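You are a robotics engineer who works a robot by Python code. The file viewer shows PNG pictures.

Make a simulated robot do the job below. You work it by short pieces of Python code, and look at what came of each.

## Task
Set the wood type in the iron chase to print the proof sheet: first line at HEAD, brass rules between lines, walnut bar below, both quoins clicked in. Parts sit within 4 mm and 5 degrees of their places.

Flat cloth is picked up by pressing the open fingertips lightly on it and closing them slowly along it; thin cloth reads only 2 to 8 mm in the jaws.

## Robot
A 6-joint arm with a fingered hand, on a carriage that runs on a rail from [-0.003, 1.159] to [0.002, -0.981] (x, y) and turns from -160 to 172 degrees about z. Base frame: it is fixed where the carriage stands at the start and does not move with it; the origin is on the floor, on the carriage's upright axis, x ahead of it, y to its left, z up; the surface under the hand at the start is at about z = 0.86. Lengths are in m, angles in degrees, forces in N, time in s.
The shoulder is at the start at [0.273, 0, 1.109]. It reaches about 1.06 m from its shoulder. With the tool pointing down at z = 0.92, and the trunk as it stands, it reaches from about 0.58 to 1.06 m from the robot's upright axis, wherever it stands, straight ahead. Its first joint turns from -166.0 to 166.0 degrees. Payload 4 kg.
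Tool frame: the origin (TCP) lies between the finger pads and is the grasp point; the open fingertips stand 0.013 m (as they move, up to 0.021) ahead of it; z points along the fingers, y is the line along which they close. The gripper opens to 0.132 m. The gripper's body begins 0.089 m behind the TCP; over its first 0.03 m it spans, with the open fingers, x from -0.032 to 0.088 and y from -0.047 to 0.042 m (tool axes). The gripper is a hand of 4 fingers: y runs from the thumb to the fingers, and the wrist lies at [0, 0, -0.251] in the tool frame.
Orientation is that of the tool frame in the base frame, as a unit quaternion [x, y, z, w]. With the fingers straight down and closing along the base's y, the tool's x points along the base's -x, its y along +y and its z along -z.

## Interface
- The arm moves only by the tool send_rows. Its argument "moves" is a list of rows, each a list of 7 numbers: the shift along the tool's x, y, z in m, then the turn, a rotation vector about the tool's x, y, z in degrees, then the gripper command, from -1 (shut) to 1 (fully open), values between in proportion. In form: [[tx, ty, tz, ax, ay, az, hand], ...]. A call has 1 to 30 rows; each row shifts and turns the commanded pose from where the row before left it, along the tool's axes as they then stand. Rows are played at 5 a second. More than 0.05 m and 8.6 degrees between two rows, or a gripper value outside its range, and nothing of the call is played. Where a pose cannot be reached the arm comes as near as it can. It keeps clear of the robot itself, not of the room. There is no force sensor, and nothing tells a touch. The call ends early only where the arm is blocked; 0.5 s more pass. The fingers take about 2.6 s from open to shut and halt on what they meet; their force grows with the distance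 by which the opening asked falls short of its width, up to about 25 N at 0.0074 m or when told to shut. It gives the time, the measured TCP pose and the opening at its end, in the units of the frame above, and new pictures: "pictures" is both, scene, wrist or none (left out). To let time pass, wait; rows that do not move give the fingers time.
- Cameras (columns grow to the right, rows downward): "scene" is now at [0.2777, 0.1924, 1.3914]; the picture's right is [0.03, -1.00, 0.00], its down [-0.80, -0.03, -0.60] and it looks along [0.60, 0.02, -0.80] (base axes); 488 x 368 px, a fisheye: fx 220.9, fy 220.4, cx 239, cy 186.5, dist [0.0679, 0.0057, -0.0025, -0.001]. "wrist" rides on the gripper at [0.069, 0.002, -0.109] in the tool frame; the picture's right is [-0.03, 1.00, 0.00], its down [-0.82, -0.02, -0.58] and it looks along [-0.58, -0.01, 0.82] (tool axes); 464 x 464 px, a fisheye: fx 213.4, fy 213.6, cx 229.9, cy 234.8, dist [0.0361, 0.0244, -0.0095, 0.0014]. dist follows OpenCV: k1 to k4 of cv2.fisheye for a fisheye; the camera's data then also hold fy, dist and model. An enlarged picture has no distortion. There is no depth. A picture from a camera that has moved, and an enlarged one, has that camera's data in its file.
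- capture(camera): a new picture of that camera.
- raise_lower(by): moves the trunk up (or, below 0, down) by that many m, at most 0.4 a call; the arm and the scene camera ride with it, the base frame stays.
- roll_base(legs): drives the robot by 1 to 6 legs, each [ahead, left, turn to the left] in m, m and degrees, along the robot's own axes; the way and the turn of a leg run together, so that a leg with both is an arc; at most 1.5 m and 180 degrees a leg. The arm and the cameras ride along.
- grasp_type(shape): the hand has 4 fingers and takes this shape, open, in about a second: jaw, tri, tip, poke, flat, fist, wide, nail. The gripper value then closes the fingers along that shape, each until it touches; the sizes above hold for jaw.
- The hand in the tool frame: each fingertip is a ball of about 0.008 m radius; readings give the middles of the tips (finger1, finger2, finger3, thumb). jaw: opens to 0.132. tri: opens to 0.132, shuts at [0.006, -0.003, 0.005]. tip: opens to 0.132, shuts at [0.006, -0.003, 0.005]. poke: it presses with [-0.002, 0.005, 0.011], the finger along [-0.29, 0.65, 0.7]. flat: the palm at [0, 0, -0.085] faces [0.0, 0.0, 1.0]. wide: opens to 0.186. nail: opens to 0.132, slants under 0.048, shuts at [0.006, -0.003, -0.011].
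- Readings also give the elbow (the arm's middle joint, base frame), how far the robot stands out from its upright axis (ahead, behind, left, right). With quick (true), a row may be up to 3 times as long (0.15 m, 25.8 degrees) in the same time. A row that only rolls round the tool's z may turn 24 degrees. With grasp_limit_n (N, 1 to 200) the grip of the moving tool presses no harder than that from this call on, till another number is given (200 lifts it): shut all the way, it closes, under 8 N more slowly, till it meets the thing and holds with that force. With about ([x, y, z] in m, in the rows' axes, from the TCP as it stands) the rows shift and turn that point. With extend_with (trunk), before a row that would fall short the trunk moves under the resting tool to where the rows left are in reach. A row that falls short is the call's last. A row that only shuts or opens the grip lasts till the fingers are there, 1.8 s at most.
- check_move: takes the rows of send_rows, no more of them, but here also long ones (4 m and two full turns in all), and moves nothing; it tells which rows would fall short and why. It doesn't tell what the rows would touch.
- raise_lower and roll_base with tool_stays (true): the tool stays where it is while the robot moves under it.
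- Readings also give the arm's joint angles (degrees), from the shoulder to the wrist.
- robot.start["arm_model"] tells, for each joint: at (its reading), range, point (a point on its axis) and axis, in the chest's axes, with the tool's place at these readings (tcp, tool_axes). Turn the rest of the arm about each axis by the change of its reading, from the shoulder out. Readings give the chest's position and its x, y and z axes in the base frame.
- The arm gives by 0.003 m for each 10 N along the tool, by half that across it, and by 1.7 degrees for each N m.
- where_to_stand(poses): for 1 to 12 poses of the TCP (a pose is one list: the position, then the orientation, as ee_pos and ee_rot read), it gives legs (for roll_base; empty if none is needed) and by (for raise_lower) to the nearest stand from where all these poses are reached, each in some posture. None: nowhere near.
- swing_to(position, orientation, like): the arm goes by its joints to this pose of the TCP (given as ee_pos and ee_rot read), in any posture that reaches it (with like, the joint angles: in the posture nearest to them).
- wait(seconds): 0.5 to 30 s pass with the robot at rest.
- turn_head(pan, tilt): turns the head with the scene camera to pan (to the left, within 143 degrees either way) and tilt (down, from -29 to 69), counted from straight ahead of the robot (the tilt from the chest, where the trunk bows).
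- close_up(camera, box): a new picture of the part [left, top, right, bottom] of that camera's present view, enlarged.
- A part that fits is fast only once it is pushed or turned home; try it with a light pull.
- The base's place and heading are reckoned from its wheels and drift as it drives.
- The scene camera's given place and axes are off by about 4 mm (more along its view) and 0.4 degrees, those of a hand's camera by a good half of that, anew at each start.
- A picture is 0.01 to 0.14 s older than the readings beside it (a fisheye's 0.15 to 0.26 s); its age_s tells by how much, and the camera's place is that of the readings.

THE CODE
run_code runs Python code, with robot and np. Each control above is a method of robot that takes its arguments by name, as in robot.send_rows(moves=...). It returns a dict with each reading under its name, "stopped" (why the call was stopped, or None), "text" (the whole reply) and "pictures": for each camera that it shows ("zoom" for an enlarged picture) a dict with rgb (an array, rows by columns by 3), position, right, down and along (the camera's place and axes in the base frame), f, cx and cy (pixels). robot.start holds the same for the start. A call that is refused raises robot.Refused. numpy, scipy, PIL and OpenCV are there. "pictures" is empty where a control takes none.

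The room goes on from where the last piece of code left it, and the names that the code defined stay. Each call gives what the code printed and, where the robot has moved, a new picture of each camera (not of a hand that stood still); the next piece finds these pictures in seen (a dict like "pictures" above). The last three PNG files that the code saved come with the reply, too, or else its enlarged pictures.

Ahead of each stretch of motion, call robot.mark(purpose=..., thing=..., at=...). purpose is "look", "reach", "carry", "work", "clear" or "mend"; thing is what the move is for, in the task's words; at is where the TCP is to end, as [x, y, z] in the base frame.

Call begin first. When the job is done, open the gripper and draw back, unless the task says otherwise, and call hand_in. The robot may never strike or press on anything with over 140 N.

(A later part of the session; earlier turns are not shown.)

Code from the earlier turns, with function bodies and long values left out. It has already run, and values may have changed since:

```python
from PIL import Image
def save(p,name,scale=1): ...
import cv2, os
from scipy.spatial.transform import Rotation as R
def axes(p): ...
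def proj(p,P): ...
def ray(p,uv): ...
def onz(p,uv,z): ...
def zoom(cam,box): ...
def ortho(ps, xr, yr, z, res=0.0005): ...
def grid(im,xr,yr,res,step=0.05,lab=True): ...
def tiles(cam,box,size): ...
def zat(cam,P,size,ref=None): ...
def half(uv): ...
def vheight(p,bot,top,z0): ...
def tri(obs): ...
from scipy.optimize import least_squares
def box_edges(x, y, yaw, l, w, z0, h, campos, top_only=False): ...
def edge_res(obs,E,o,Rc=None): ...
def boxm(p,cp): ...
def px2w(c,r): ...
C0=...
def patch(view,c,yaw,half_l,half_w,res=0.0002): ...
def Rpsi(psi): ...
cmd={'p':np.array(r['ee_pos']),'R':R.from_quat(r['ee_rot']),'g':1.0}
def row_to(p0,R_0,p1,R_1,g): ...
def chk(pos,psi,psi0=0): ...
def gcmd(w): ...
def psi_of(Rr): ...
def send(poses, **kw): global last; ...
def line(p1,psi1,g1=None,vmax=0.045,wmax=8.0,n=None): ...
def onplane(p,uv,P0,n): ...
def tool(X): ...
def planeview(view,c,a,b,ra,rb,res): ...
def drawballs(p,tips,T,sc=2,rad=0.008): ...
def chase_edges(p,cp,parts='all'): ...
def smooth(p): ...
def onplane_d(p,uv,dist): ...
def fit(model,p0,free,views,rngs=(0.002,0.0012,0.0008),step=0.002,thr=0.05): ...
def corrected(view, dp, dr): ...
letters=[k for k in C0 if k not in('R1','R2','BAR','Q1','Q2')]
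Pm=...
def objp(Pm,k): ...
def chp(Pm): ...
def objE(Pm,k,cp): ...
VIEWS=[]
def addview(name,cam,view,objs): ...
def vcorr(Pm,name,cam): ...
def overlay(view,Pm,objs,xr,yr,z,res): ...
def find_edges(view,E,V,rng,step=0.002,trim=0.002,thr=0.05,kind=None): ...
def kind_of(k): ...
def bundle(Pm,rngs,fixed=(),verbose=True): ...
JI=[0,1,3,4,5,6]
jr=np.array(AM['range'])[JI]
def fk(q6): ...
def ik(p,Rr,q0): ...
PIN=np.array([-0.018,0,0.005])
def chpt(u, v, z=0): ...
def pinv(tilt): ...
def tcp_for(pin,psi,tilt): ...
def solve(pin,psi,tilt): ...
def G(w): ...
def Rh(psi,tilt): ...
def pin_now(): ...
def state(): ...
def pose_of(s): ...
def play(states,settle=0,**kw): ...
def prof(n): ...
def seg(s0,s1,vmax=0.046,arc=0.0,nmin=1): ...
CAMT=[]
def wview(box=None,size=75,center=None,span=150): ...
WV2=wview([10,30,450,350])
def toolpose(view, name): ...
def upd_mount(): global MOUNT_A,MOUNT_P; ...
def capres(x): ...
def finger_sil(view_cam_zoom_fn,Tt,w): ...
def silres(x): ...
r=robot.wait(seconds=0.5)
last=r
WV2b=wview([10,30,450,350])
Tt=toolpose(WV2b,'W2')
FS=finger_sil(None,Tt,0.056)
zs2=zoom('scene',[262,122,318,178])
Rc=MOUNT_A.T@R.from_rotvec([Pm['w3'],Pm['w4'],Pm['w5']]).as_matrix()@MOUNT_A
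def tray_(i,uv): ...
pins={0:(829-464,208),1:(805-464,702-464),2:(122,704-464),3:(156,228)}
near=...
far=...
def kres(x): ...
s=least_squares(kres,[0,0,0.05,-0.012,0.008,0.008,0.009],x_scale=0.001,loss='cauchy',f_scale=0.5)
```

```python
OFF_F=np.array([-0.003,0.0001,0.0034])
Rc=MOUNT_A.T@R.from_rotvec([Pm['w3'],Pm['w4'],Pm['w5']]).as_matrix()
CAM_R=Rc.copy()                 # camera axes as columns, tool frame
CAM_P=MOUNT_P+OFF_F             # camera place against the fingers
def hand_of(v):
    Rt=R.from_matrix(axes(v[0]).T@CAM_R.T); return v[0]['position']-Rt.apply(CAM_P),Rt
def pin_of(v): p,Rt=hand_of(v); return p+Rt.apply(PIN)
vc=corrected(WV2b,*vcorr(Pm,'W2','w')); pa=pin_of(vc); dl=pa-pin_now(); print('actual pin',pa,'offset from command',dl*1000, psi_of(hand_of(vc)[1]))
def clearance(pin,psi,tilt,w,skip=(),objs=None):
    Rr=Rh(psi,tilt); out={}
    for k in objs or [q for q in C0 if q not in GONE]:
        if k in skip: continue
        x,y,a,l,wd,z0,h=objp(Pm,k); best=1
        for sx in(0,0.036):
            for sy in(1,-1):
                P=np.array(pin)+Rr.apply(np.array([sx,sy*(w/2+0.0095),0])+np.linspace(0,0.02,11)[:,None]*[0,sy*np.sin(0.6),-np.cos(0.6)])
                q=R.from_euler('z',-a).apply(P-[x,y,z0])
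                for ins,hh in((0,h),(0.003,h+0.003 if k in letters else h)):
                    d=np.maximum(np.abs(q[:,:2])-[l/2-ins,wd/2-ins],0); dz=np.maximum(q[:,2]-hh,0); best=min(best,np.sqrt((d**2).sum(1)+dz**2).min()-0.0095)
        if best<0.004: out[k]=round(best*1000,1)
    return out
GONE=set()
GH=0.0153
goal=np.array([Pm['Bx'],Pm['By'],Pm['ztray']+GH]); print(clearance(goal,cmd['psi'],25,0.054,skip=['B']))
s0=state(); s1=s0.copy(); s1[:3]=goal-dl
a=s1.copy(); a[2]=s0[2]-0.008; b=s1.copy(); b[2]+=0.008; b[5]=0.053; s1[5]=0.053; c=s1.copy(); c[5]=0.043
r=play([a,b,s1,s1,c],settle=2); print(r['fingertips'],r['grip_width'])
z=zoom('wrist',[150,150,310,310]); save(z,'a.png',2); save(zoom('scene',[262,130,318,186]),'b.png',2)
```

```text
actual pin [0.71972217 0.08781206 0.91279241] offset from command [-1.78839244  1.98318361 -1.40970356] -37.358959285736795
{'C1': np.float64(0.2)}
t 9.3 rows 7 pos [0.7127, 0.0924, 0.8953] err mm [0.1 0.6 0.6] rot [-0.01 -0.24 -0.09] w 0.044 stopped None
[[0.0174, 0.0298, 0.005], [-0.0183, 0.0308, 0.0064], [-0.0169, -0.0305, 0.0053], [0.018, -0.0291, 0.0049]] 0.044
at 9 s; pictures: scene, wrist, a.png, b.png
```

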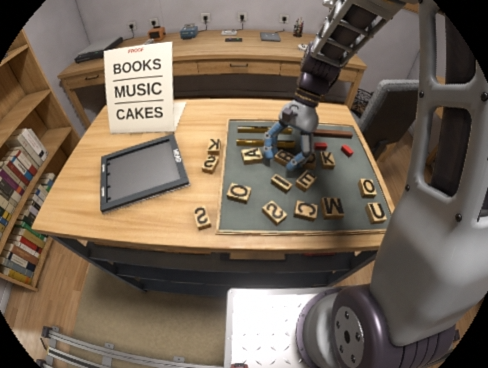

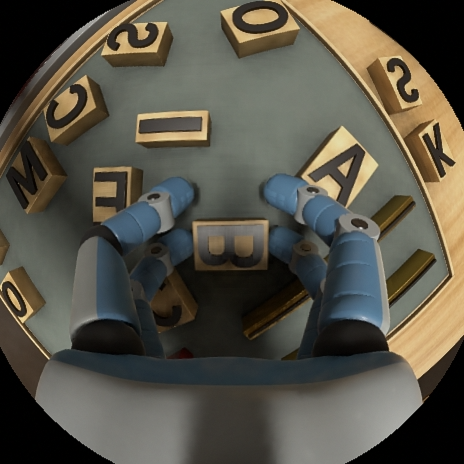

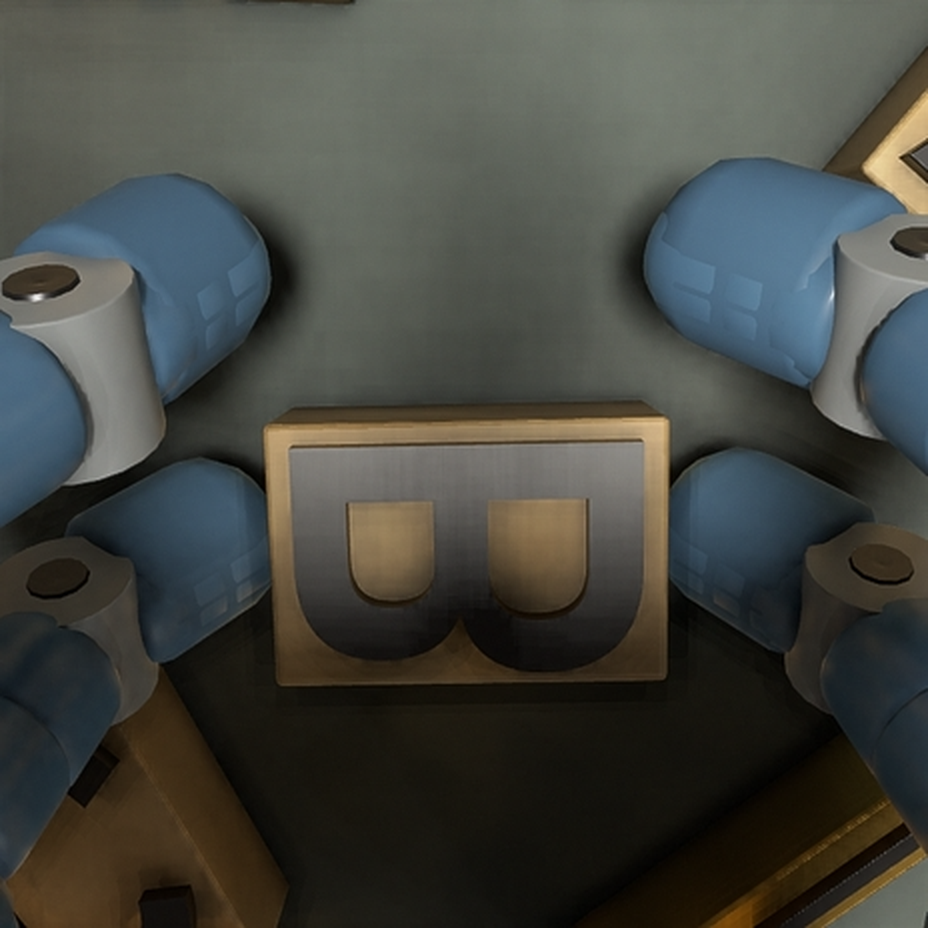

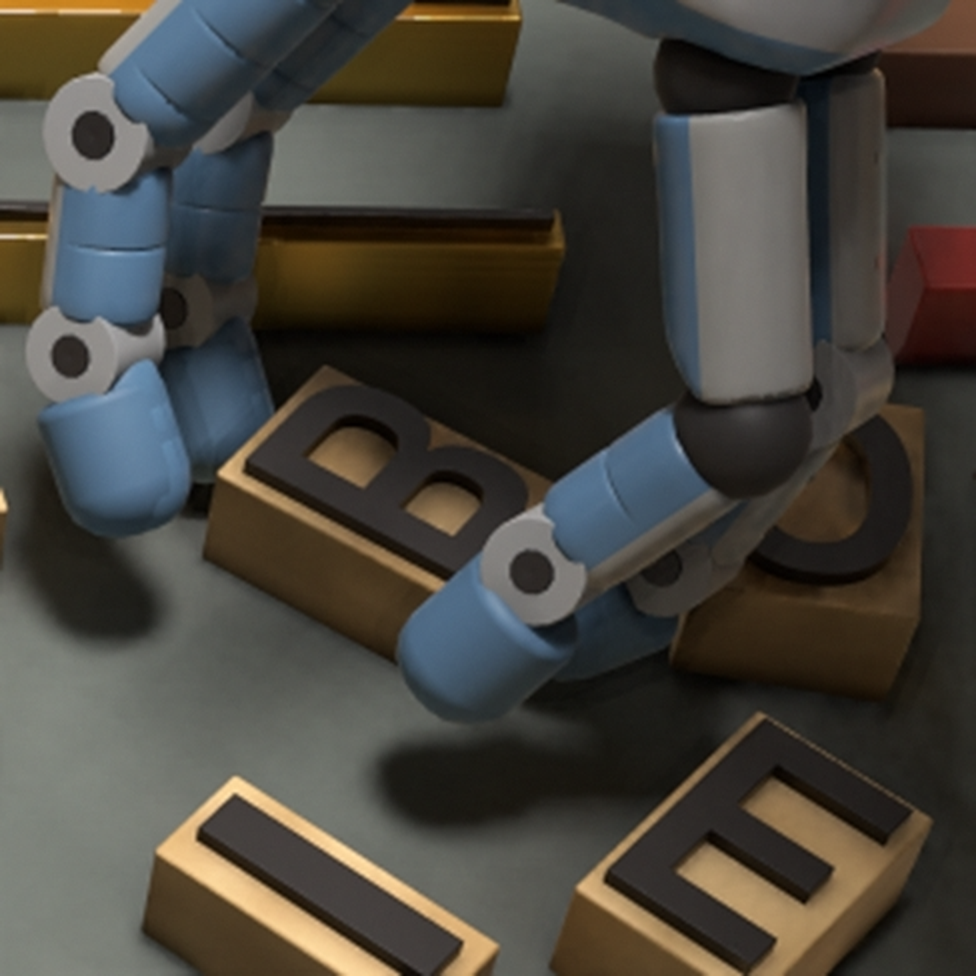

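```python
def box6(p,cp):
    x,y,z,yaw,roll,pitch,l,w,h=p
    M=R.from_euler('ZYX',[yaw,pitch,roll]).as_matrix(); a,b,up=M.T; c=np.array([x,y,z])
    cs=[c+a*l/2+b*w/2,c-a*l/2+b*w/2,c-a*l/2-b*w/2,c+a*l/2-b*w/2]; ns=[b,-a,-b,a]; dn=-up*h
    E=[(cs[i],cs[(i+1)%4]) for i in range(4)]+[(cs[i]+dn,cs[(i+1)%4]+dn) for i in range(4)]+[(cs[i]+dn,cs[i]) for i in range(4)]
    vis=[np.dot(ns[i],cp-cs[i])/np.linalg.norm(cp-cs[i])>0.035 for i in range(4)]
    return E,[True]*4+vis+[vis[i] or vis[i-1] for i in range(4)]
def fit(model,p0,free,views,rngs=(0.002,0.0012,0.0008),step=0.002,thr=0.05,kind=None,sig=None):
    p=np.array(p0,float); free=list(free); pri=p.copy(); sig=np.full(len(free),0.05) if sig is None else np.array(sig)
    for rg in rngs:
        O=[find_edges(v,*model(p,v[0]['position']),rg,step,thr=thr,kind=kind) for v in views]; fs=max(0.12,rg*200)
        def f(q):
            pp=p.copy(); pp[free]=q
            r=np.concatenate([edge_res(o,model(pp,v[0]['position'])[0],v[0]['position']) for o,v in zip(O,views)])*1000
            return np.concatenate([np.sign(r)*fs*np.sqrt(np.log1p((r/fs)**2)),(q-pri[free])/sig*0.3])
        s=least_squares(f,p[free],x_scale=0.001); p[free]=s.x
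    r=f(s.x)[:-len(free)]; return p,(np.median(np.abs(r)) if len(r) else 9),len(r),O
def wcal(view): return corrected(view,np.array([Pm['w%d'%i] for i in range(3)]),np.array([Pm['w%d'%i] for i in range(3,6)]))
def locate(view,items,rngs=(0.004,0.002,0.001,0.0006),sp=0.001,sr=0.003):
    # items: list of (model, params, kind, step); fits the camera's pose on things that stand still
    v0=wcal(view); x=np.zeros(6)
    for rg in rngs:
        v=corrected(v0,x[:3],x[3:]); A=axes(v[0]); OB=[]
        for m,p,kind,step in items:
            E,V=m(p,v[0]['position']); o=find_edges(v,E,V,rg,step,kind=kind)
            if o: Ea=np.array(E); ei=[q[0] for q in o]; OB.append((Ea[ei,0],Ea[ei,1],np.array([q[1] for q in o]),np.array([q[2] for q in o])@A.T))
        a,b,t,Dc=[np.concatenate(z) for z in zip(*OB)]; A0=axes(v0[0]); fs=max(0.12,rg*150)
        def res(x):
            o=v0[0]['position']+x[:3]@A0; D=Dc@(A0.T@R.from_rotvec(x[3:]).as_matrix()).T; n=np.cross(a-o,b-o); n/=np.linalg.norm(n,axis=1)[:,None]
            return np.sum(n*D,1)*np.linalg.norm(a+t[:,None]*(b-a)-o,axis=1)*1000
        f=lambda x:(lambda r:np.concatenate([np.sign(r)*fs*np.sqrt(np.log1p((r/fs)**2))/0.5,x[:3]/sp,x[3:]/sr]))(res(x))
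        x=least_squares(f,x,x_scale=0.001).x
    print('locate',(x[:3]@A0*1000).round(2),'mm',np.degrees(x[3:]@A0).round(2),'deg  med',np.median(np.abs(res(x))).round(3),'n',len(t))
    return corrected(v0,x[:3],x[3:])
def item(k): return (chase_edges,chp(Pm),None,0.003) if k=='CH' else (boxm,objp(Pm,k),kind_of(k),0.002)
def draw(p,models,sc=2):
    im=cv2.resize(p['rgb'],None,fx=sc,fy=sc,interpolation=cv2.INTER_CUBIC)
    for m,pp in models:
        for (A,B),v in zip(*m(pp,p['position'])):
            if not v: continue
            P=A+np.linspace(0,1,12)[:,None]*(B-A)
            if ((P-p['position'])@p['along']).min()<0.02: continue
            cv2.polylines(im,[(((proj(p,P)+0.5)*sc-0.5)*16).round().astype(np.int32)],False,(0,255,255),1,cv2.LINE_AA,4)
    return im
def like(view,p):
    q=dict(p); q.update({k:view[0][k] for k in('position','right','down','along')}); return q
def held(v,k,guess=None,yaw=None):
    l,w,z0,h=objp(Pm,k)[3:]
    if guess is None: guess=[*(pin_of(v)+[0,0,0.0045]),yaw,0,0,l,w,h]
    p,m,n,O=fit(box6,guess,range(6),[v],rngs=(0.0025,0.0015,0.0008,0.0005),step=0.0012,kind=kind_of(k),sig=[.003,.003,.003,.05,.04,.02])
    d=R.from_euler('z',-p[3]).apply(p[:3]-pin_of(v))
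    print('held',k,'top-pin (along, across, up) mm',(d*1000).round(2),'yaw-hand',round((np.degrees(p[3])-psi_of(hand_of(v)[1])+45)%90-45,2),'roll,pitch',np.degrees(p[4:6]).round(2),'med',round(m,3),n,np.bincount([q[0] for q in O[0]]))
    return p
V=wview([10,30,450,330],size=80); v=locate(V,[item(k) for k in('I','O1','S1','C2','M','K2','S3')])
hb=held(v,'B',yaw=Pm['Ba']); print('pin',pin_of(v),'cmd',pin_now(),'top z',hb[2],'map top',Pm['ztray']+Pm['H'])
def transfer(s0,s1,lift=0.03,drop=0.0,arc=0.02):
    # rise, cross over in an arc, sink
    s0=np.array(s0,float); s1=np.array(s1,float); S=[]
    a=s0.copy(); a[2]+=lift; b=s1.copy(); b[2]+=drop
    if lift>0:
        for f in((0.25,0.75) if lift<0.04 else (0.15,0.45,0.8)): q=s0.copy(); q[2]+=lift*f; S.append(q)
    S+=seg(a,b,arc=arc)
    if drop>0:
        for f in(0.55,0.2,0.0): q=s1.copy(); q[2]+=drop*f; S.append(q)
    return S
GAP=0.027
def uvz(P):
    a=np.array([np.cos(Pm['cyaw']),np.sin(Pm['cyaw']),0]); b=np.array([-a[1],a[0],0]); d=np.array(P[:3])-[Pm['cx'],Pm['cy'],Pm['czb']]
    return np.array([Pm['cL']/2-d@a,d@b,d[2]])
tg=chpt(GAP+Pm['L']/2,-Pm['cW']/2+Pm['wB']/2+0.002,GH+0.020); psi=np.degrees(Pm['cyaw'])+90
robot.mark(purpose='carry',thing='wood type B',at=[float(x) for x in tcp_for(tg-[0,0,0.02],psi,25)])
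r=play(transfer(state(),[*tg,psi,25,0.043],lift=0.036),settle=4); print(r['fingertips']); GONE.add('B')
```

```text
locate [-1.19  0.17 -1.23] mm [-0.   -0.05 -0.03] deg  med 0.087 n 728
held B top-pin (along, across, up) mm [0.12 0.88 3.32] yaw-hand -0.11 roll,pitch [ 0.56 -0.02] med 0.033 179 [36 23 36 23  0  0 36  0  0  0 13 12]
pin [0.72107446 0.08514696 0.8825607 ] cmd [0.72390482 0.08320812 0.88259654] top z 0.8858840741912275 map top 0.8856344246512737
t 12.7 rows 15 pos [0.6318, 0.399, 0.9098] err mm [ 0.3 -0.2 -1.6] rot [ 0.16  0.07 -0.19] w 0.044 stopped None
[[0.0174, 0.0298, 0.005], [-0.0176, 0.0297, 0.0056], [-0.017, -0.0296, 0.0052], [0.018, -0.0291, 0.0049]]
at 13 s; pictures: scene, wrist, 424_zoom.png, 425_zoom.png, 426_zoom.png
```

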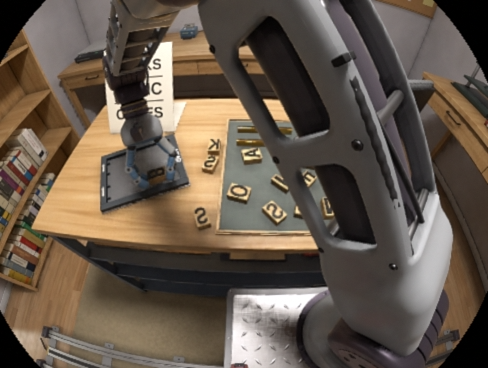

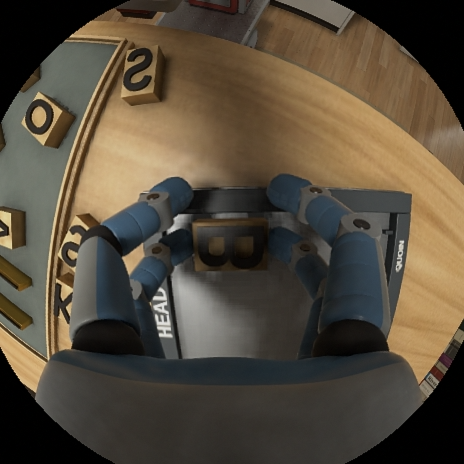

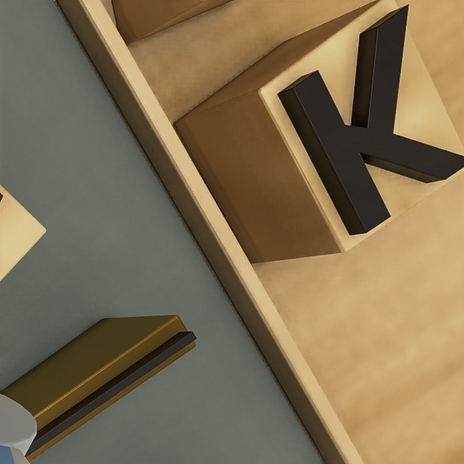

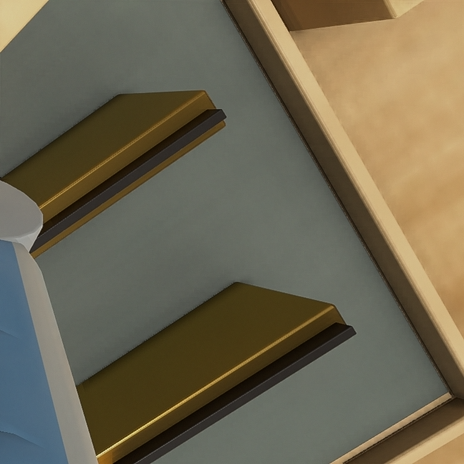

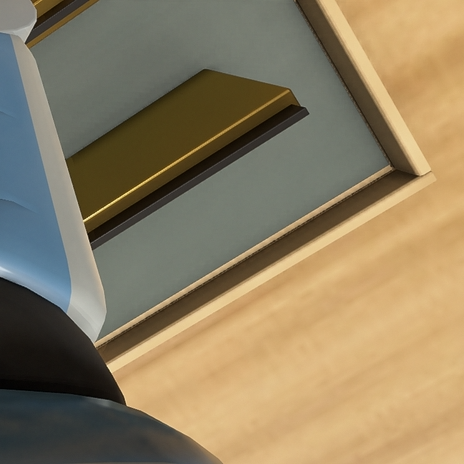

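```python
V3=wview([0,40,440,360],size=80); upd_mount_skip=True
addview('W3','w',V3,['CH','S2','O1'])
v=locate(V3,[item(k) for k in('CH','S2','O1')],rngs=(0.005,0.003,0.002,0.001,0.0006),sp=0.002)
hb=held(v,'B',yaw=Pm['cyaw']); print('pin',uvz(pin_of(v))*1000,'cmd',uvz(pin_now())*1000,'top',uvz(hb)*1000,'yaw',np.degrees(hb[3]-Pm['cyaw']))
z=like(v,zoom('wrist',[130,160,330,330])); Image.fromarray(draw(z,[(box6,hb),item('CH')[:2]],2)).save('a.png')
z=like(v,zoom('wrist',[300,170,440,350])); Image.fromarray(draw(z,[item('CH')[:2]],2)).save('b.png')
```

```text
locate [ 2.22  2.1  -0.23] mm [-0.08 -0.15 -0.15] deg  med 0.103 n 487
held B top-pin (along, across, up) mm [0.12 1.46 3.4 ] yaw-hand -0.02 roll,pitch [-1.39 -0.55] med 0.064 180 [36 23 36 23  0  0 36  0  0  0 13 13]
pin [ 53.11964475 -65.4650822   33.10811021] cmd [ 50.77443972 -65.85740272  35.3       ] top [ 52.98856503 -64.00604167  36.51125009] yaw -0.2867753163205426
at 13 s; pictures: a.png, b.png
```

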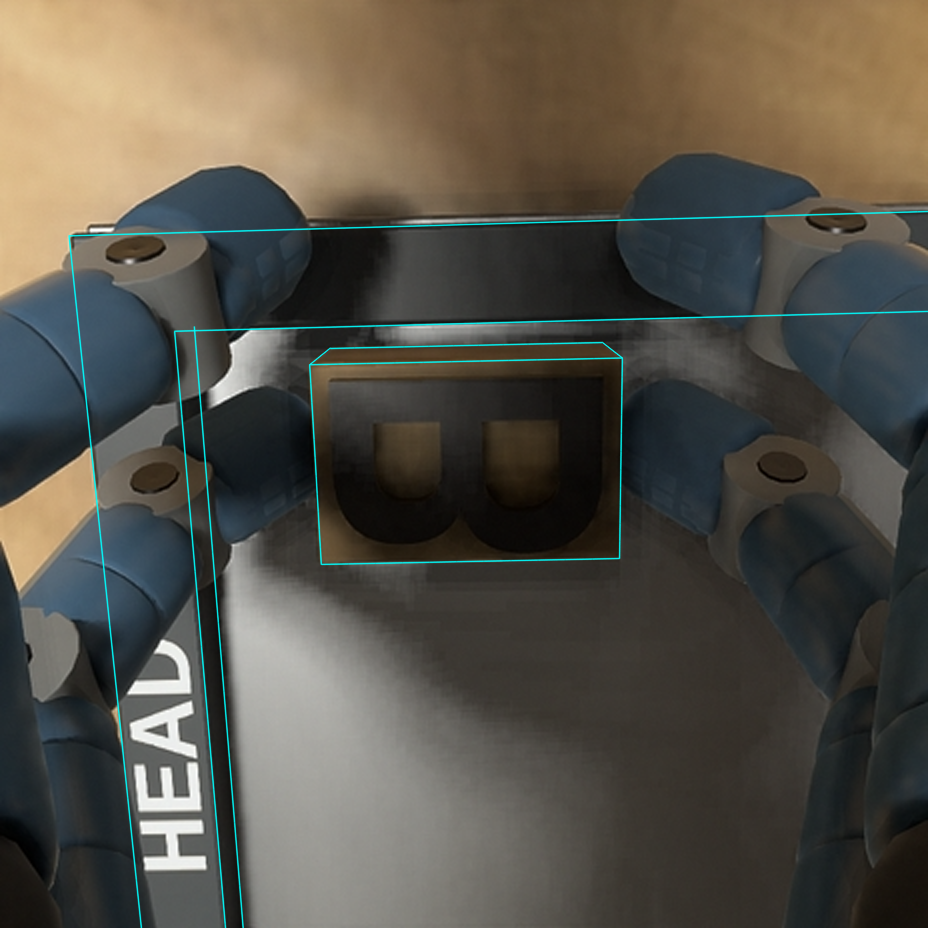

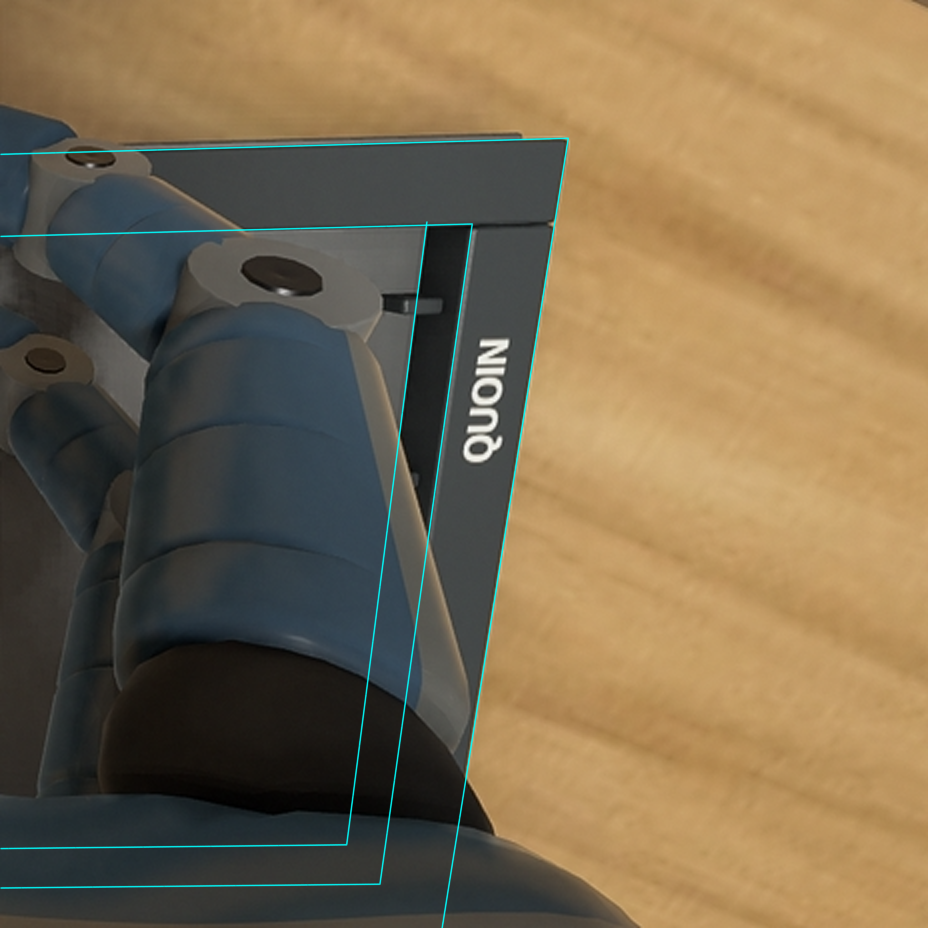

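```python
def bundle(Pm,rngs,fixed=(),verbose=True,only=None):
    keys=[k for k in Pm if k not in fixed]
    for rg in rngs:
        OB=[]
        for name,cam,view,objs in VIEWS:
            v=corrected(view,*vcorr(Pm,name,cam)); A=axes(v[0]); rr=rg if (only is None or name in only) else min(rg,0.0007)
            for k in objs:
                o=find_edges(v,*objE(Pm,k,v[0]['position']),rr,0.004 if k in('CH','R1','R2','BAR') else 0.0025,thr=0.05,kind=kind_of(k))
                if o: OB.append((name,cam,k,np.array([q[0] for q in o]),np.array([q[1] for q in o]),np.array([q[2] for q in o])@A.T))
        base={name:(view[0]['position'],axes(view[0])) for name,cam,view,objs in VIEWS}
        x0=np.array([Pm[k] for k in keys]); fs=max(0.15,rg*200)
        def parts(x):
            Q=dict(Pm); Q.update(zip(keys,x)); cams={}
            for name,cam,view,objs in VIEWS:
                dp,dr=vcorr(Q,name,cam); o,A=base[name]; cams[name]=(o+dp@A,(A.T@R.from_rotvec(dr).as_matrix()).T)
            out=[]
            for name,cam,k,ei,t,Dc in OB:
                o,A=cams[name]; Ea=np.array(objE(Q,k,o)[0]); a=Ea[ei,0]; b=Ea[ei,1]; n=np.cross(a-o,b-o); n/=np.linalg.norm(n,axis=1)[:,None]
                out.append(np.sum(n*(Dc@A),1)*np.linalg.norm(a+t[:,None]*(b-a)-o,axis=1)*1000)
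            pr=[]
            for cam,sp,sr in(('w',0.003,0.25),('s',0.004,0.4)):
                pr+=[Q[cam+str(i)]/(sp if i<3 else np.radians(sr)) for i in range(6)]
            pr+=list((np.array([Q['w0'],Q['w1'],Q['w2']])@MOUNT_A-OFF_F)/[0.0005,0.0004,0.0012])
            for name,cam,view,objs in VIEWS: pr+=[Q[name+'_%d'%i]/((0.0006 if cam=='w' else 0.0003) if i<3 else np.radians(0.1 if cam=='w' else 0.03)) for i in range(6)]
            return out,np.array(pr)
        x=x0.copy()
        for it in range(6):
            o,pr=parts(x); r0=np.concatenate(o); w=1/np.sqrt(1+(r0/fs)**2)/0.6
            F=lambda x:(lambda o,pr:np.concatenate([np.concatenate(o)*w,pr,(x-x0)*20]))(*parts(x))
            f0=F(x)
            if it==0:
                J0=np.stack([(F(x+1e-6*np.eye(len(x))[i])-f0)/1e-6 for i in range(len(x))],1); J0[:len(w)]/=w[:,None]
            J=J0.copy(); J[:len(w)]*=w[:,None]
            x=x-np.linalg.lstsq(J,f0,rcond=None)[0]
        Pm.update(zip(keys,x))
    o,pr=parts(x); sd=dict(zip(keys,np.sqrt(np.diag(np.linalg.inv(J.T@J)))))
    if verbose:
        for name,cam,view,_ in VIEWS:
            rr=np.concatenate([q for q,ob in zip(o,OB) if ob[0]==name]); c=np.array([Pm[name+'_%d'%i]*1000 for i in range(6)]); print(name,len(rr),'med',np.median(np.abs(rr)).round(3),'own (world)',(c[:3]@axes(view[0])).round(2),(c[3:]@axes(view[0])).round(2))
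        print('; '.join('%s %.2f (%.2f)'%(k,Pm[k]*1000,sd.get(k,0)*1000) for k in Pm if not('_' in k or k[:-1] in C0) or k in('BL','BT','BH')))
        print('wrist offset, tool axes',(np.array([Pm['w0'],Pm['w1'],Pm['w2']])@MOUNT_A*1000).round(2))
    return sd
def setown(name,cam,view,v):
    A=axes(view[0]); dp=A@(v[0]['position']-view[0]['position']); dr=R.from_matrix(A@axes(v[0]).T).as_rotvec()
    for i,x in enumerate([*dp,*dr]): Pm[name+'_%d'%i]=x-Pm[cam+str(i)]
setown('W3','w',V3,v); VIEWS[-1]=('W3','w',V3,['CH','S2','O1','S1','A'])
sd=bundle(Pm,(0.003,0.002,0.0015,0.001,0.0006),only=['W3'])
v=corrected(V3,*vcorr(Pm,'W3','w'))
def chview(v,z,res=0.0003,models=(),ur=(-0.03,0.23),vr=(-0.11,0.11)):
    # HEAD at the top, near side at the right
    a=np.array([np.cos(Pm['cyaw']),np.sin(Pm['cyaw']),0]); b=np.array([-a[1],a[0],0]); c=chpt(0,0,z); o=v[0]['position']
    im=planeview(v,c,-a,-b,ur,(-vr[1],-vr[0]),res).copy()
    for m,pp in models:
        for (A,B),vis in zip(*m(pp,o)):
            if not vis: continue
            pts=[]
            for X in(A,B):
                Y=uvz(o+(X-o)*(c[2]-o[2])/(X[2]-o[2])); pts.append((int(round((vr[1]-Y[1])/res*16)),int(round((Y[0]-ur[0])/res*16))))
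            cv2.line(im,pts[0],pts[1],(0,255,255),1,cv2.LINE_AA,4)
    return im
Image.fromarray(chview(v,0.0112,0.0002,[item('CH')[:2]])).save('a.png')
```

```text
S0 1910 med 0.049 own (world) [-0.    0.04 -0.07] [-0.06 -0.07 -0.01]
S1 1682 med 0.056 own (world) [ 0.03 -0.04  0.05] [ 0.07  0.08 -0.  ]
W0 1336 med 0.058 own (world) [-0.98 -0.44 -0.2 ] [-1.41  0.81  1.4 ]
W1 1053 med 0.059 own (world) [ 0.61 -0.11 -0.51] [ 0.21 -0.32 -0.97]
W2 770 med 0.073 own (world) [-0.51  0.62  0.5 ] [1.26 0.33 0.36]
W3 535 med 0.101 own (world) [ 0.77 -0.06  0.29] [ 0.01 -1.65 -1.21]
ztray 867.08 (0.90); ztab 858.06 (0.90); L 47.62 (0.09); H 19.78 (0.07); RL 165.55 (0.35); RT 9.66 (0.14); RH 19.64 (0.10); BL 165.44 (0.48); BT 17.57 (0.15); BH 17.29 (0.14); QL 35.64 (0.19); QT 15.73 (0.21); QH 16.84 (0.28); cx 686.21 (0.78); cy 475.21 (0.67); cyaw -1154.56 (1.71); cW 167.96 (0.32); cL 200.91 (0.36); ct 17.50 (0.06); czt 876.59 (0.90); czb 865.43 (0.91); wA 38.24 (0.12); wB 32.21 (0.13); wC 33.66 (0.12); wK 32.63 (0.11); wI 19.74 (0.10); wE 30.66 (0.13); wO 35.23 (0.10); wS 29.11 (0.08); wM 45.80 (0.16); wU 36.30 (0.22); w0 0.01 (0.37); w1 0.16 (0.62); w2 3.85 (0.78); w3 1.09 (0.98); w4 -3.85 (1.13); w5 -0.60 (1.70); s0 0.20 (0.67); s1 -1.65 (0.76); s2 5.28 (1.03); s3 -2.09 (0.68); s4 -0.81 (1.14); s5 3.76 (1.41)
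wrist offset, tool axes [-2.35 -0.05  3.05]
at 13 s; pictures: a.png
```

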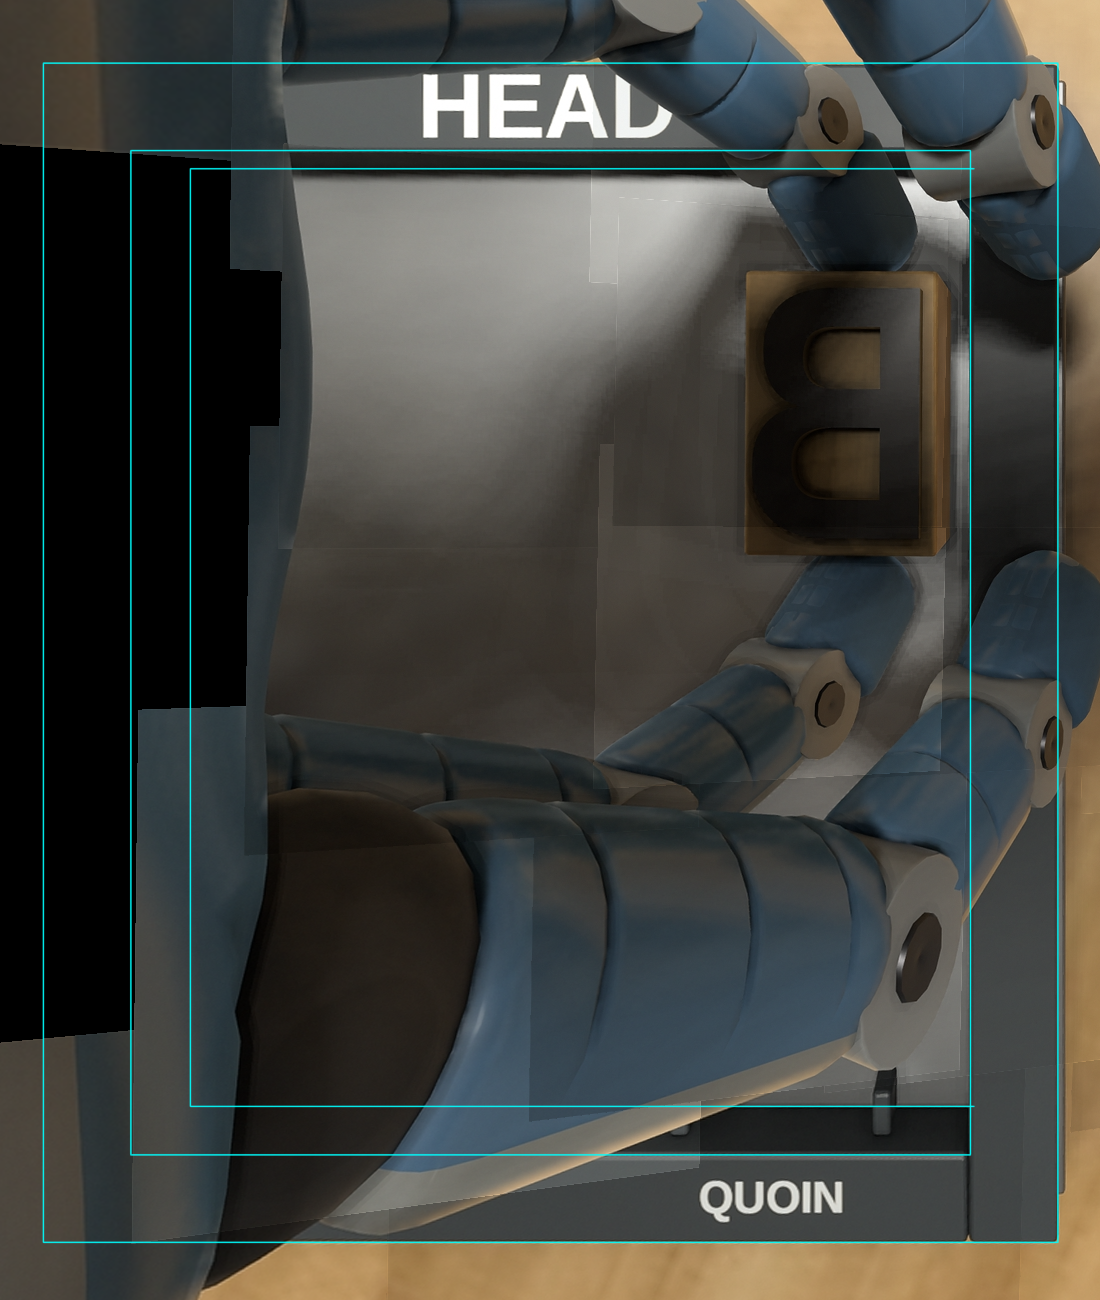

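```python
CAM_R=MOUNT_A.T@R.from_rotvec([Pm['w3'],Pm['w4'],Pm['w5']]).as_matrix()
CAM_P=MOUNT_P+np.array([Pm['w0'],Pm['w1'],Pm['w2']])@MOUNT_A
EB=0.0002   # edges read a little inside
def wid(k): return Pm['w'+k[0]]+EB
def goal_state(v,hb,u,vv,zb,rollfix=True):
    # commanded state that brings the held block's bottom centre to (u,vv,zb), square to the chase
    s=state(); pa=pin_of(v); dyaw=(Pm['cyaw']-hb[3]+np.pi/2)%np.pi-np.pi/2
    M=R.from_euler('ZYX',[hb[3],hb[5],hb[4]]); a=M.apply([1,0,0]); sg=np.sign(a@cmd['R'].apply([0,1,0]))
    dr=-hb[4] if rollfix else 0.0
    D=R.from_euler('z',dyaw)*R.from_rotvec(a*dr); bot=hb[:3]-M.apply([0,0,hb[8]])
    s[:3]+=chpt(u,vv,zb)-(pa+D.apply(bot-pa)); s[3]+=np.degrees(dyaw); s[4]+=np.degrees(dr)*sg
    return s
def report(hb):
    M=R.from_euler('ZYX',[hb[3],hb[5],hb[4]]); b=uvz(hb[:3]-M.apply([0,0,hb[8]]))*1000
    print('bottom u,v,z',b.round(2),'sides',round(b[1]-hb[7]*500-EB*500,2),round(b[1]+hb[7]*500+EB*500,2),'yaw',round((np.degrees(hb[3]-Pm['cyaw'])+90)%180-90,2),'roll',round(np.degrees(hb[4]),2))
hb=held(v,'B',yaw=Pm['cyaw']); report(hb)
U0=GAP+Pm['L']/2; vB=-Pm['cW']/2+wid('B')/2
S=[goal_state(v,hb,U0,vB+dv,z) for dv,z in((0.002,0.013),(0.002,0.007),(0.0012,0.003),(0.0004,0.0012),(0.0003,0.0002))]
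r=play(S,settle=3)
V=wview([0,40,440,360],size=80); v=locate(V,[item(k) for k in('CH','S2','O1')],rngs=(0.002,0.001,0.0006))
hb=held(v,'B',yaw=Pm['cyaw']); report(hb); print(r['fingertips'],'wall',-Pm['cW']*500)
z=like(v,zoom('wrist',[160,170,300,310])); Image.fromarray(draw(z,[(box6,hb),item('CH')[:2]],2)).save('a.png')
```

```text
held B top-pin (along, across, up) mm [0.37 1.12 3.77] yaw-hand -0.1 roll,pitch [-1.38 -0.56] med 0.065 180 [36 23 36 23  0  0 36  0  0  0 13 13]
bottom u,v,z [ 52.76 -64.45  16.37] sides -80.65 -48.24 yaw -0.22 roll -1.38
t 14.4 rows 8 pos [0.6279, 0.3959, 0.8944] err mm [-1.   0.1 -0.4] rot [ 0.04 -0.26  0.03] w 0.0432 stopped None
locate [ 0.27 -0.11  0.21] mm [ 0.01 -0.07 -0.06] deg  med 0.08 n 498
held B top-pin (along, across, up) mm [0.47 0.24 5.02] yaw-hand -0.27 roll,pitch [ 6.   -0.26] med 0.064 161 [36 22 36 22  0  0 31  0  0  0  5  9]
bottom u,v,z [ 51.08 -66.63   3.88] sides -82.83 -50.42 yaw 0.07 roll 6.0
[[0.0174, 0.0298, 0.005], [-0.0176, 0.0297, 0.0056], [-0.017, -0.0296, 0.0052], [0.018, -0.0291, 0.0049]] wall -83.97792283405857
at 14 s; pictures: scene, wrist, a.png
```

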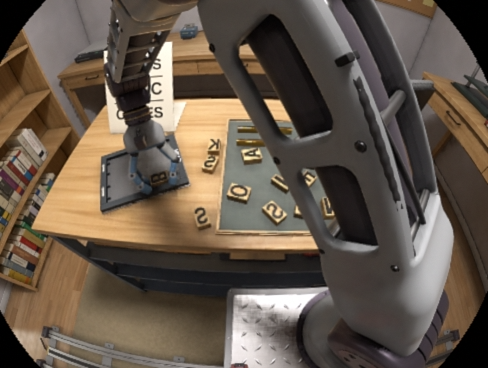

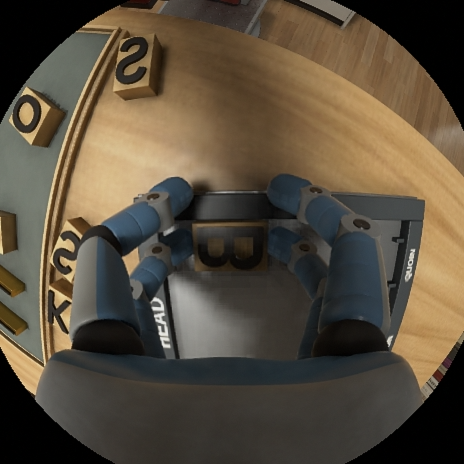

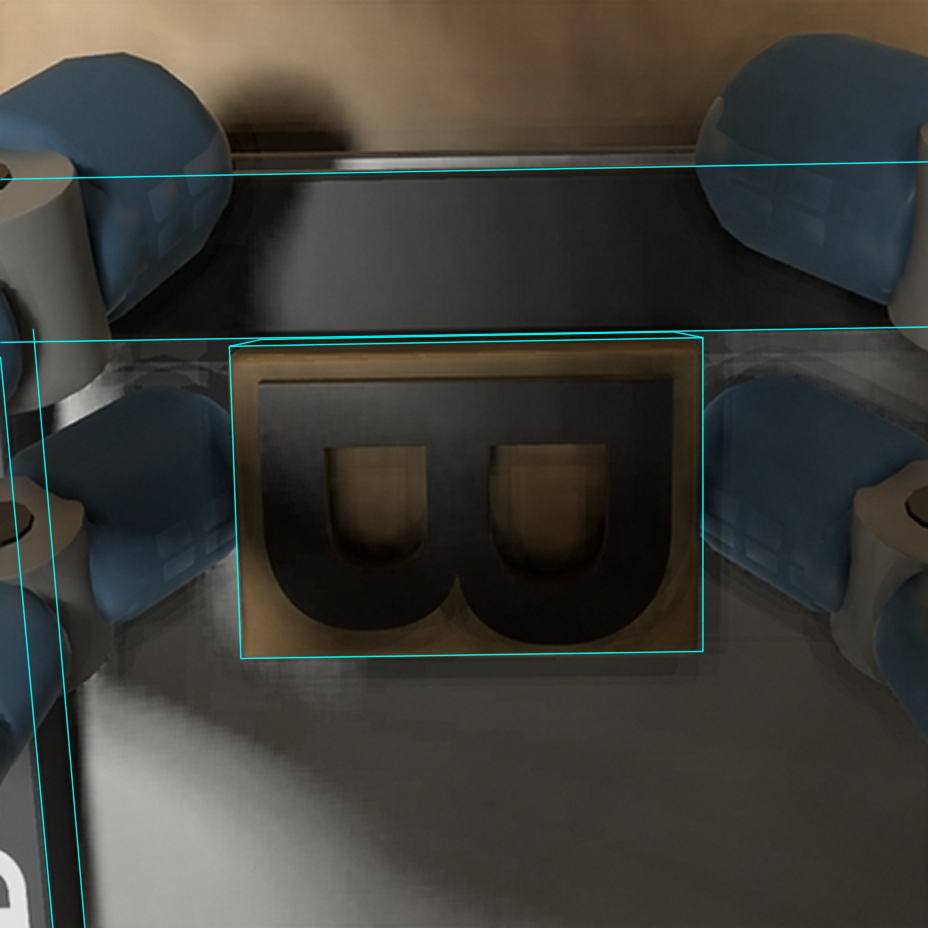

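```python
def box6top(p,cp):
    E,V=box6(p,cp); return E,[True]*4+[False]*8
def held_top(v,k,guess,free=range(6)):
    p,m,n,O=fit(box6top,guess,free,[v],rngs=(0.002,0.0012,0.0007,0.0005),step=0.001,kind=kind_of(k),sig=np.array([.003,.003,.003,.05,.02,.02])[list(free)])
    d=R.from_euler('z',-p[3]).apply(p[:3]-pin_of(v))
    print('top fit',k,'top-pin mm',(d*1000).round(2),'roll,pitch',np.degrees(p[4:6]).round(2),'med',round(m,3),np.bincount([q[0] for q in O[0]]))
    return p
g=hb.copy(); g[4]=0; g[5]=0
h2=held_top(v,'B',g); report(h2); h2=held_top(v,'B',g,free=[0,1,2,3]); report(h2)
print('pin',uvz(pin_of(v))*1000,'cmd',uvz(pin_now())*1000)
z=like(v,zoom('wrist',[180,195,280,295])); im=draw(z,[],2); im=np.clip(255*(im/255.)**0.6,0,255).astype(np.uint8); Image.fromarray(im).save('a.png')
save(zoom('scene',[135,150,185,200]),'b.png',2)
```

```text
top fit B top-pin mm [0.56 0.14 4.24] roll,pitch [ 0.07 -0.05] med 0.035 [18 28 43 28]
bottom u,v,z [ 51.06 -68.77   2.99] sides -84.97 -52.56 yaw -0.19 roll 0.07
top fit B top-pin mm [0.57 0.14 4.24] roll,pitch [0. 0.] med 0.037 [19 28 43 28]
bottom u,v,z [ 51.07 -68.79   2.99] sides -84.99 -52.59 yaw -0.18 roll 0.0
pin [ 51.64171942 -68.92850424  18.53001621] cmd [ 51.08303076 -70.01145868  17.58932068]
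at 14 s; pictures: a.png, b.png
```

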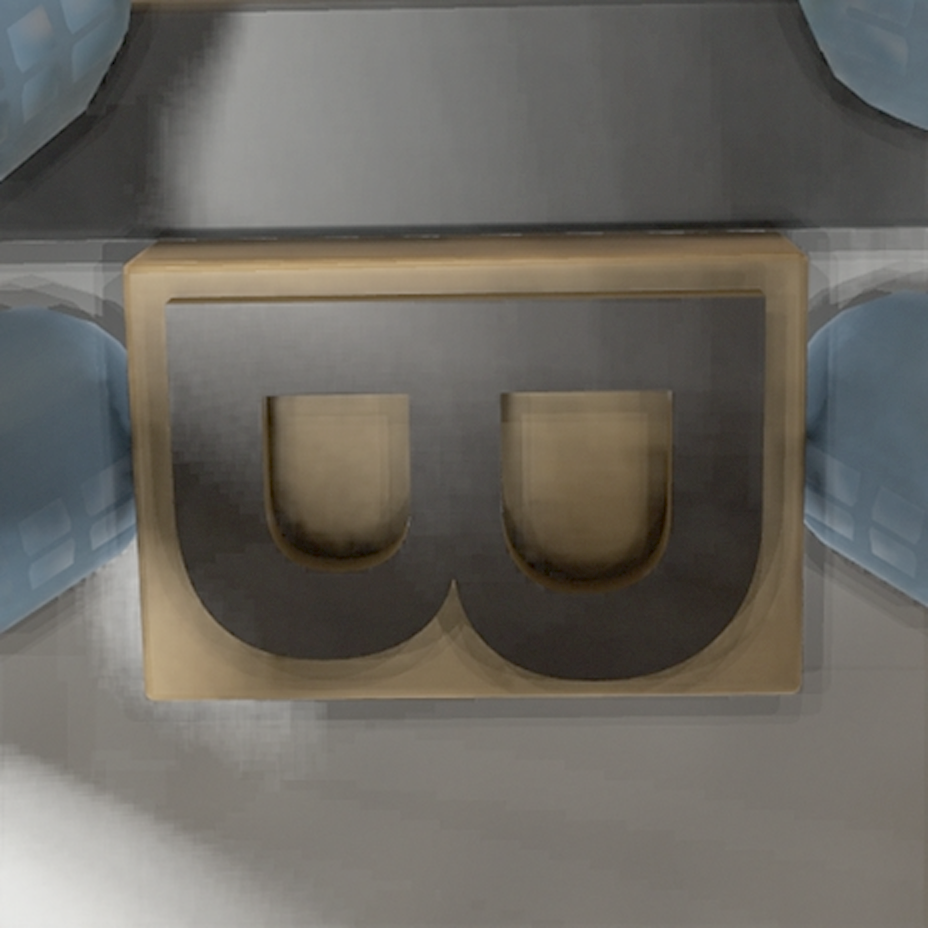

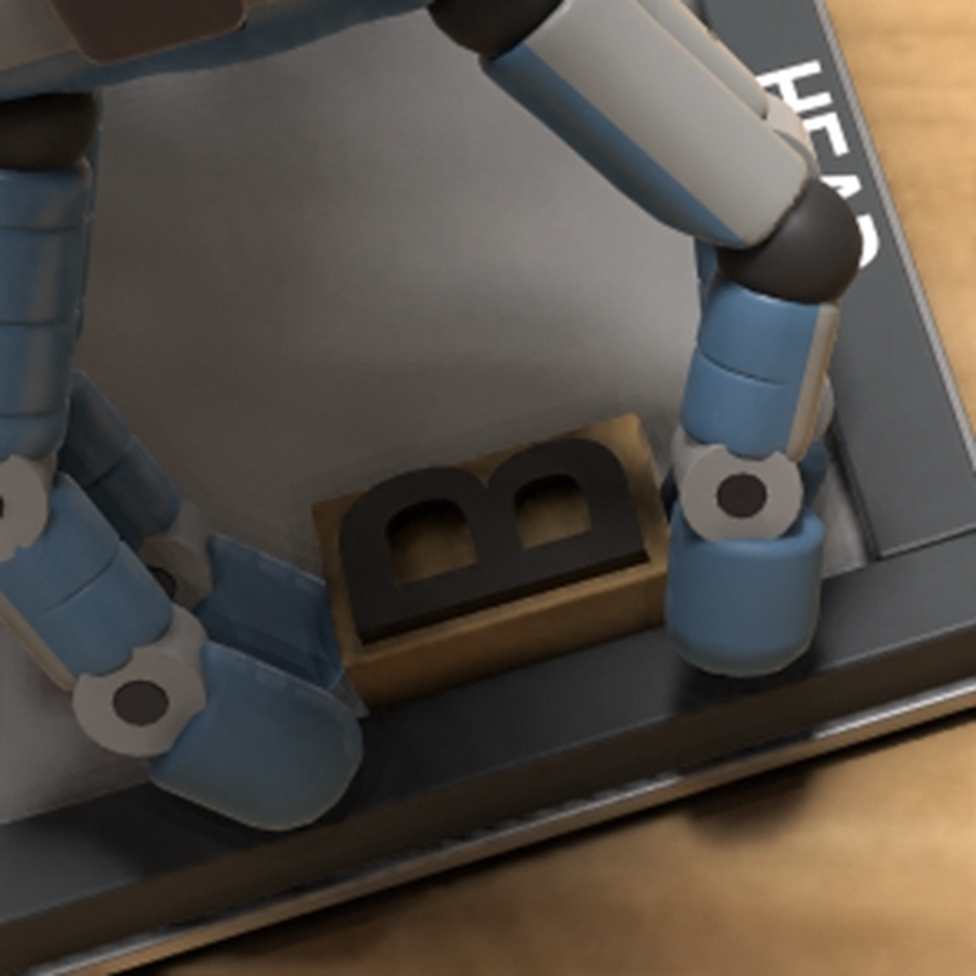

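```python
AH=np.array([np.cos(Pm['cyaw']),np.sin(Pm['cyaw']),0]); BV=np.array([-AH[1],AH[0],0]); ZZ=np.array([0,0,1.0])
def sh(s,du=0,dv=0,dz=0,w=None):
    s=np.array(s,float); s[:3]+=-AH*du+BV*dv+ZZ*dz
    if w is not None: s[5]=w
    return s
def mark(purpose,thing,s): robot.mark(purpose=purpose,thing=thing,at=[float(x) for x in pose_of(s)[0]])
def path_ok(S):
    q=np.array(last['joint angles'])[JI]; worst=0; ext=[]
    for s in S:
        p,Rr,g=pose_of(s); q2,e=ik(p,Rr,q); worst=max(worst,np.abs(q2-q).max()); q=q2; ext.append(np.r_[np.minimum(q-jr[:,0],jr[:,1]-q),-e])
    m=np.min(ext,0); print('joint margins',m[:6].round(0),'max step',round(worst,1),'min |j6|',None,'end',q.round(0)); return m[:6].min()>0.3 and m[6]>-0.2
def pick_states(s0,k,psi,tilt=25,wopen=0.056,wclose=0.043,depth=0.0045,off=(0,0),lift=0.03):
    x,y,a,l,wd,z0,h=objp(Pm,k); g=np.array([x+off[0],y+off[1],z0+h-depth-0.0009,psi,tilt,wopen])
    print(k,'clearance',clearance(g[:3]+[0,0,0.0009],psi,tilt,wopen,skip=[k]))
    S=transfer(s0,g,lift=lift,drop=0.03); c=g.copy(); c[5]=wclose
    return S+[g,c,c],g
def psi_for(k,mode,near):
    p=np.degrees(Pm[k+'a'])+(90 if mode=='a' else -90); per=180 if k[0] in'OI' else 360
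    return p+per*np.round((near-p)/per)
s=sh(state(),dv=0.0003,dz=-0.0026); play([s,s])
mark('clear','wood type B',sh(s,dz=0.03)); s=sh(s,w=0.055); play([s,s])
S,g=pick_states(s,'O1',psi_for('O1','d',-16)); assert path_ok(S)
mark('reach','wood type O',g); r=play(S,settle=1); print(r['fingertips'])
SET={}
save(zoom('scene',[125,140,195,210]),'a.png',2); save(zoom('wrist',[150,150,310,310]),'b.png',1.5)
```

```text
t 14.9 rows 2 pos [0.6279, 0.3965, 0.8923] err mm [-1.3  0.6  0.1] rot [ 0.04 -0.26  0.03] w 0.0434 stopped None
t 16.0 rows 2 pos [0.6275, 0.3959, 0.8921] err mm [-1.7 -0.  -0.1] rot [ 0.01 -0.01  0.15] w 0.0551 stopped None
O1 clearance {}
joint margins [118.  81.  22. 145.  39. 100.] max step 6.4 min |j6| None end [-24.  20. 125.  19.  56. -63.]
t 20.2 rows 16 pos [0.5927, 0.2045, 0.8923] err mm [-1.4 -1.2 -1.3] rot [-0.18 -0.02 -0.09] w 0.0439 stopped None
[[0.0177, 0.0289, 0.0054], [-0.0177, 0.0311, 0.0049], [-0.0172, -0.031, 0.0047], [0.0179, -0.0296, 0.0047]]
at 20 s; pictures: scene, wrist, a.png, b.png
```

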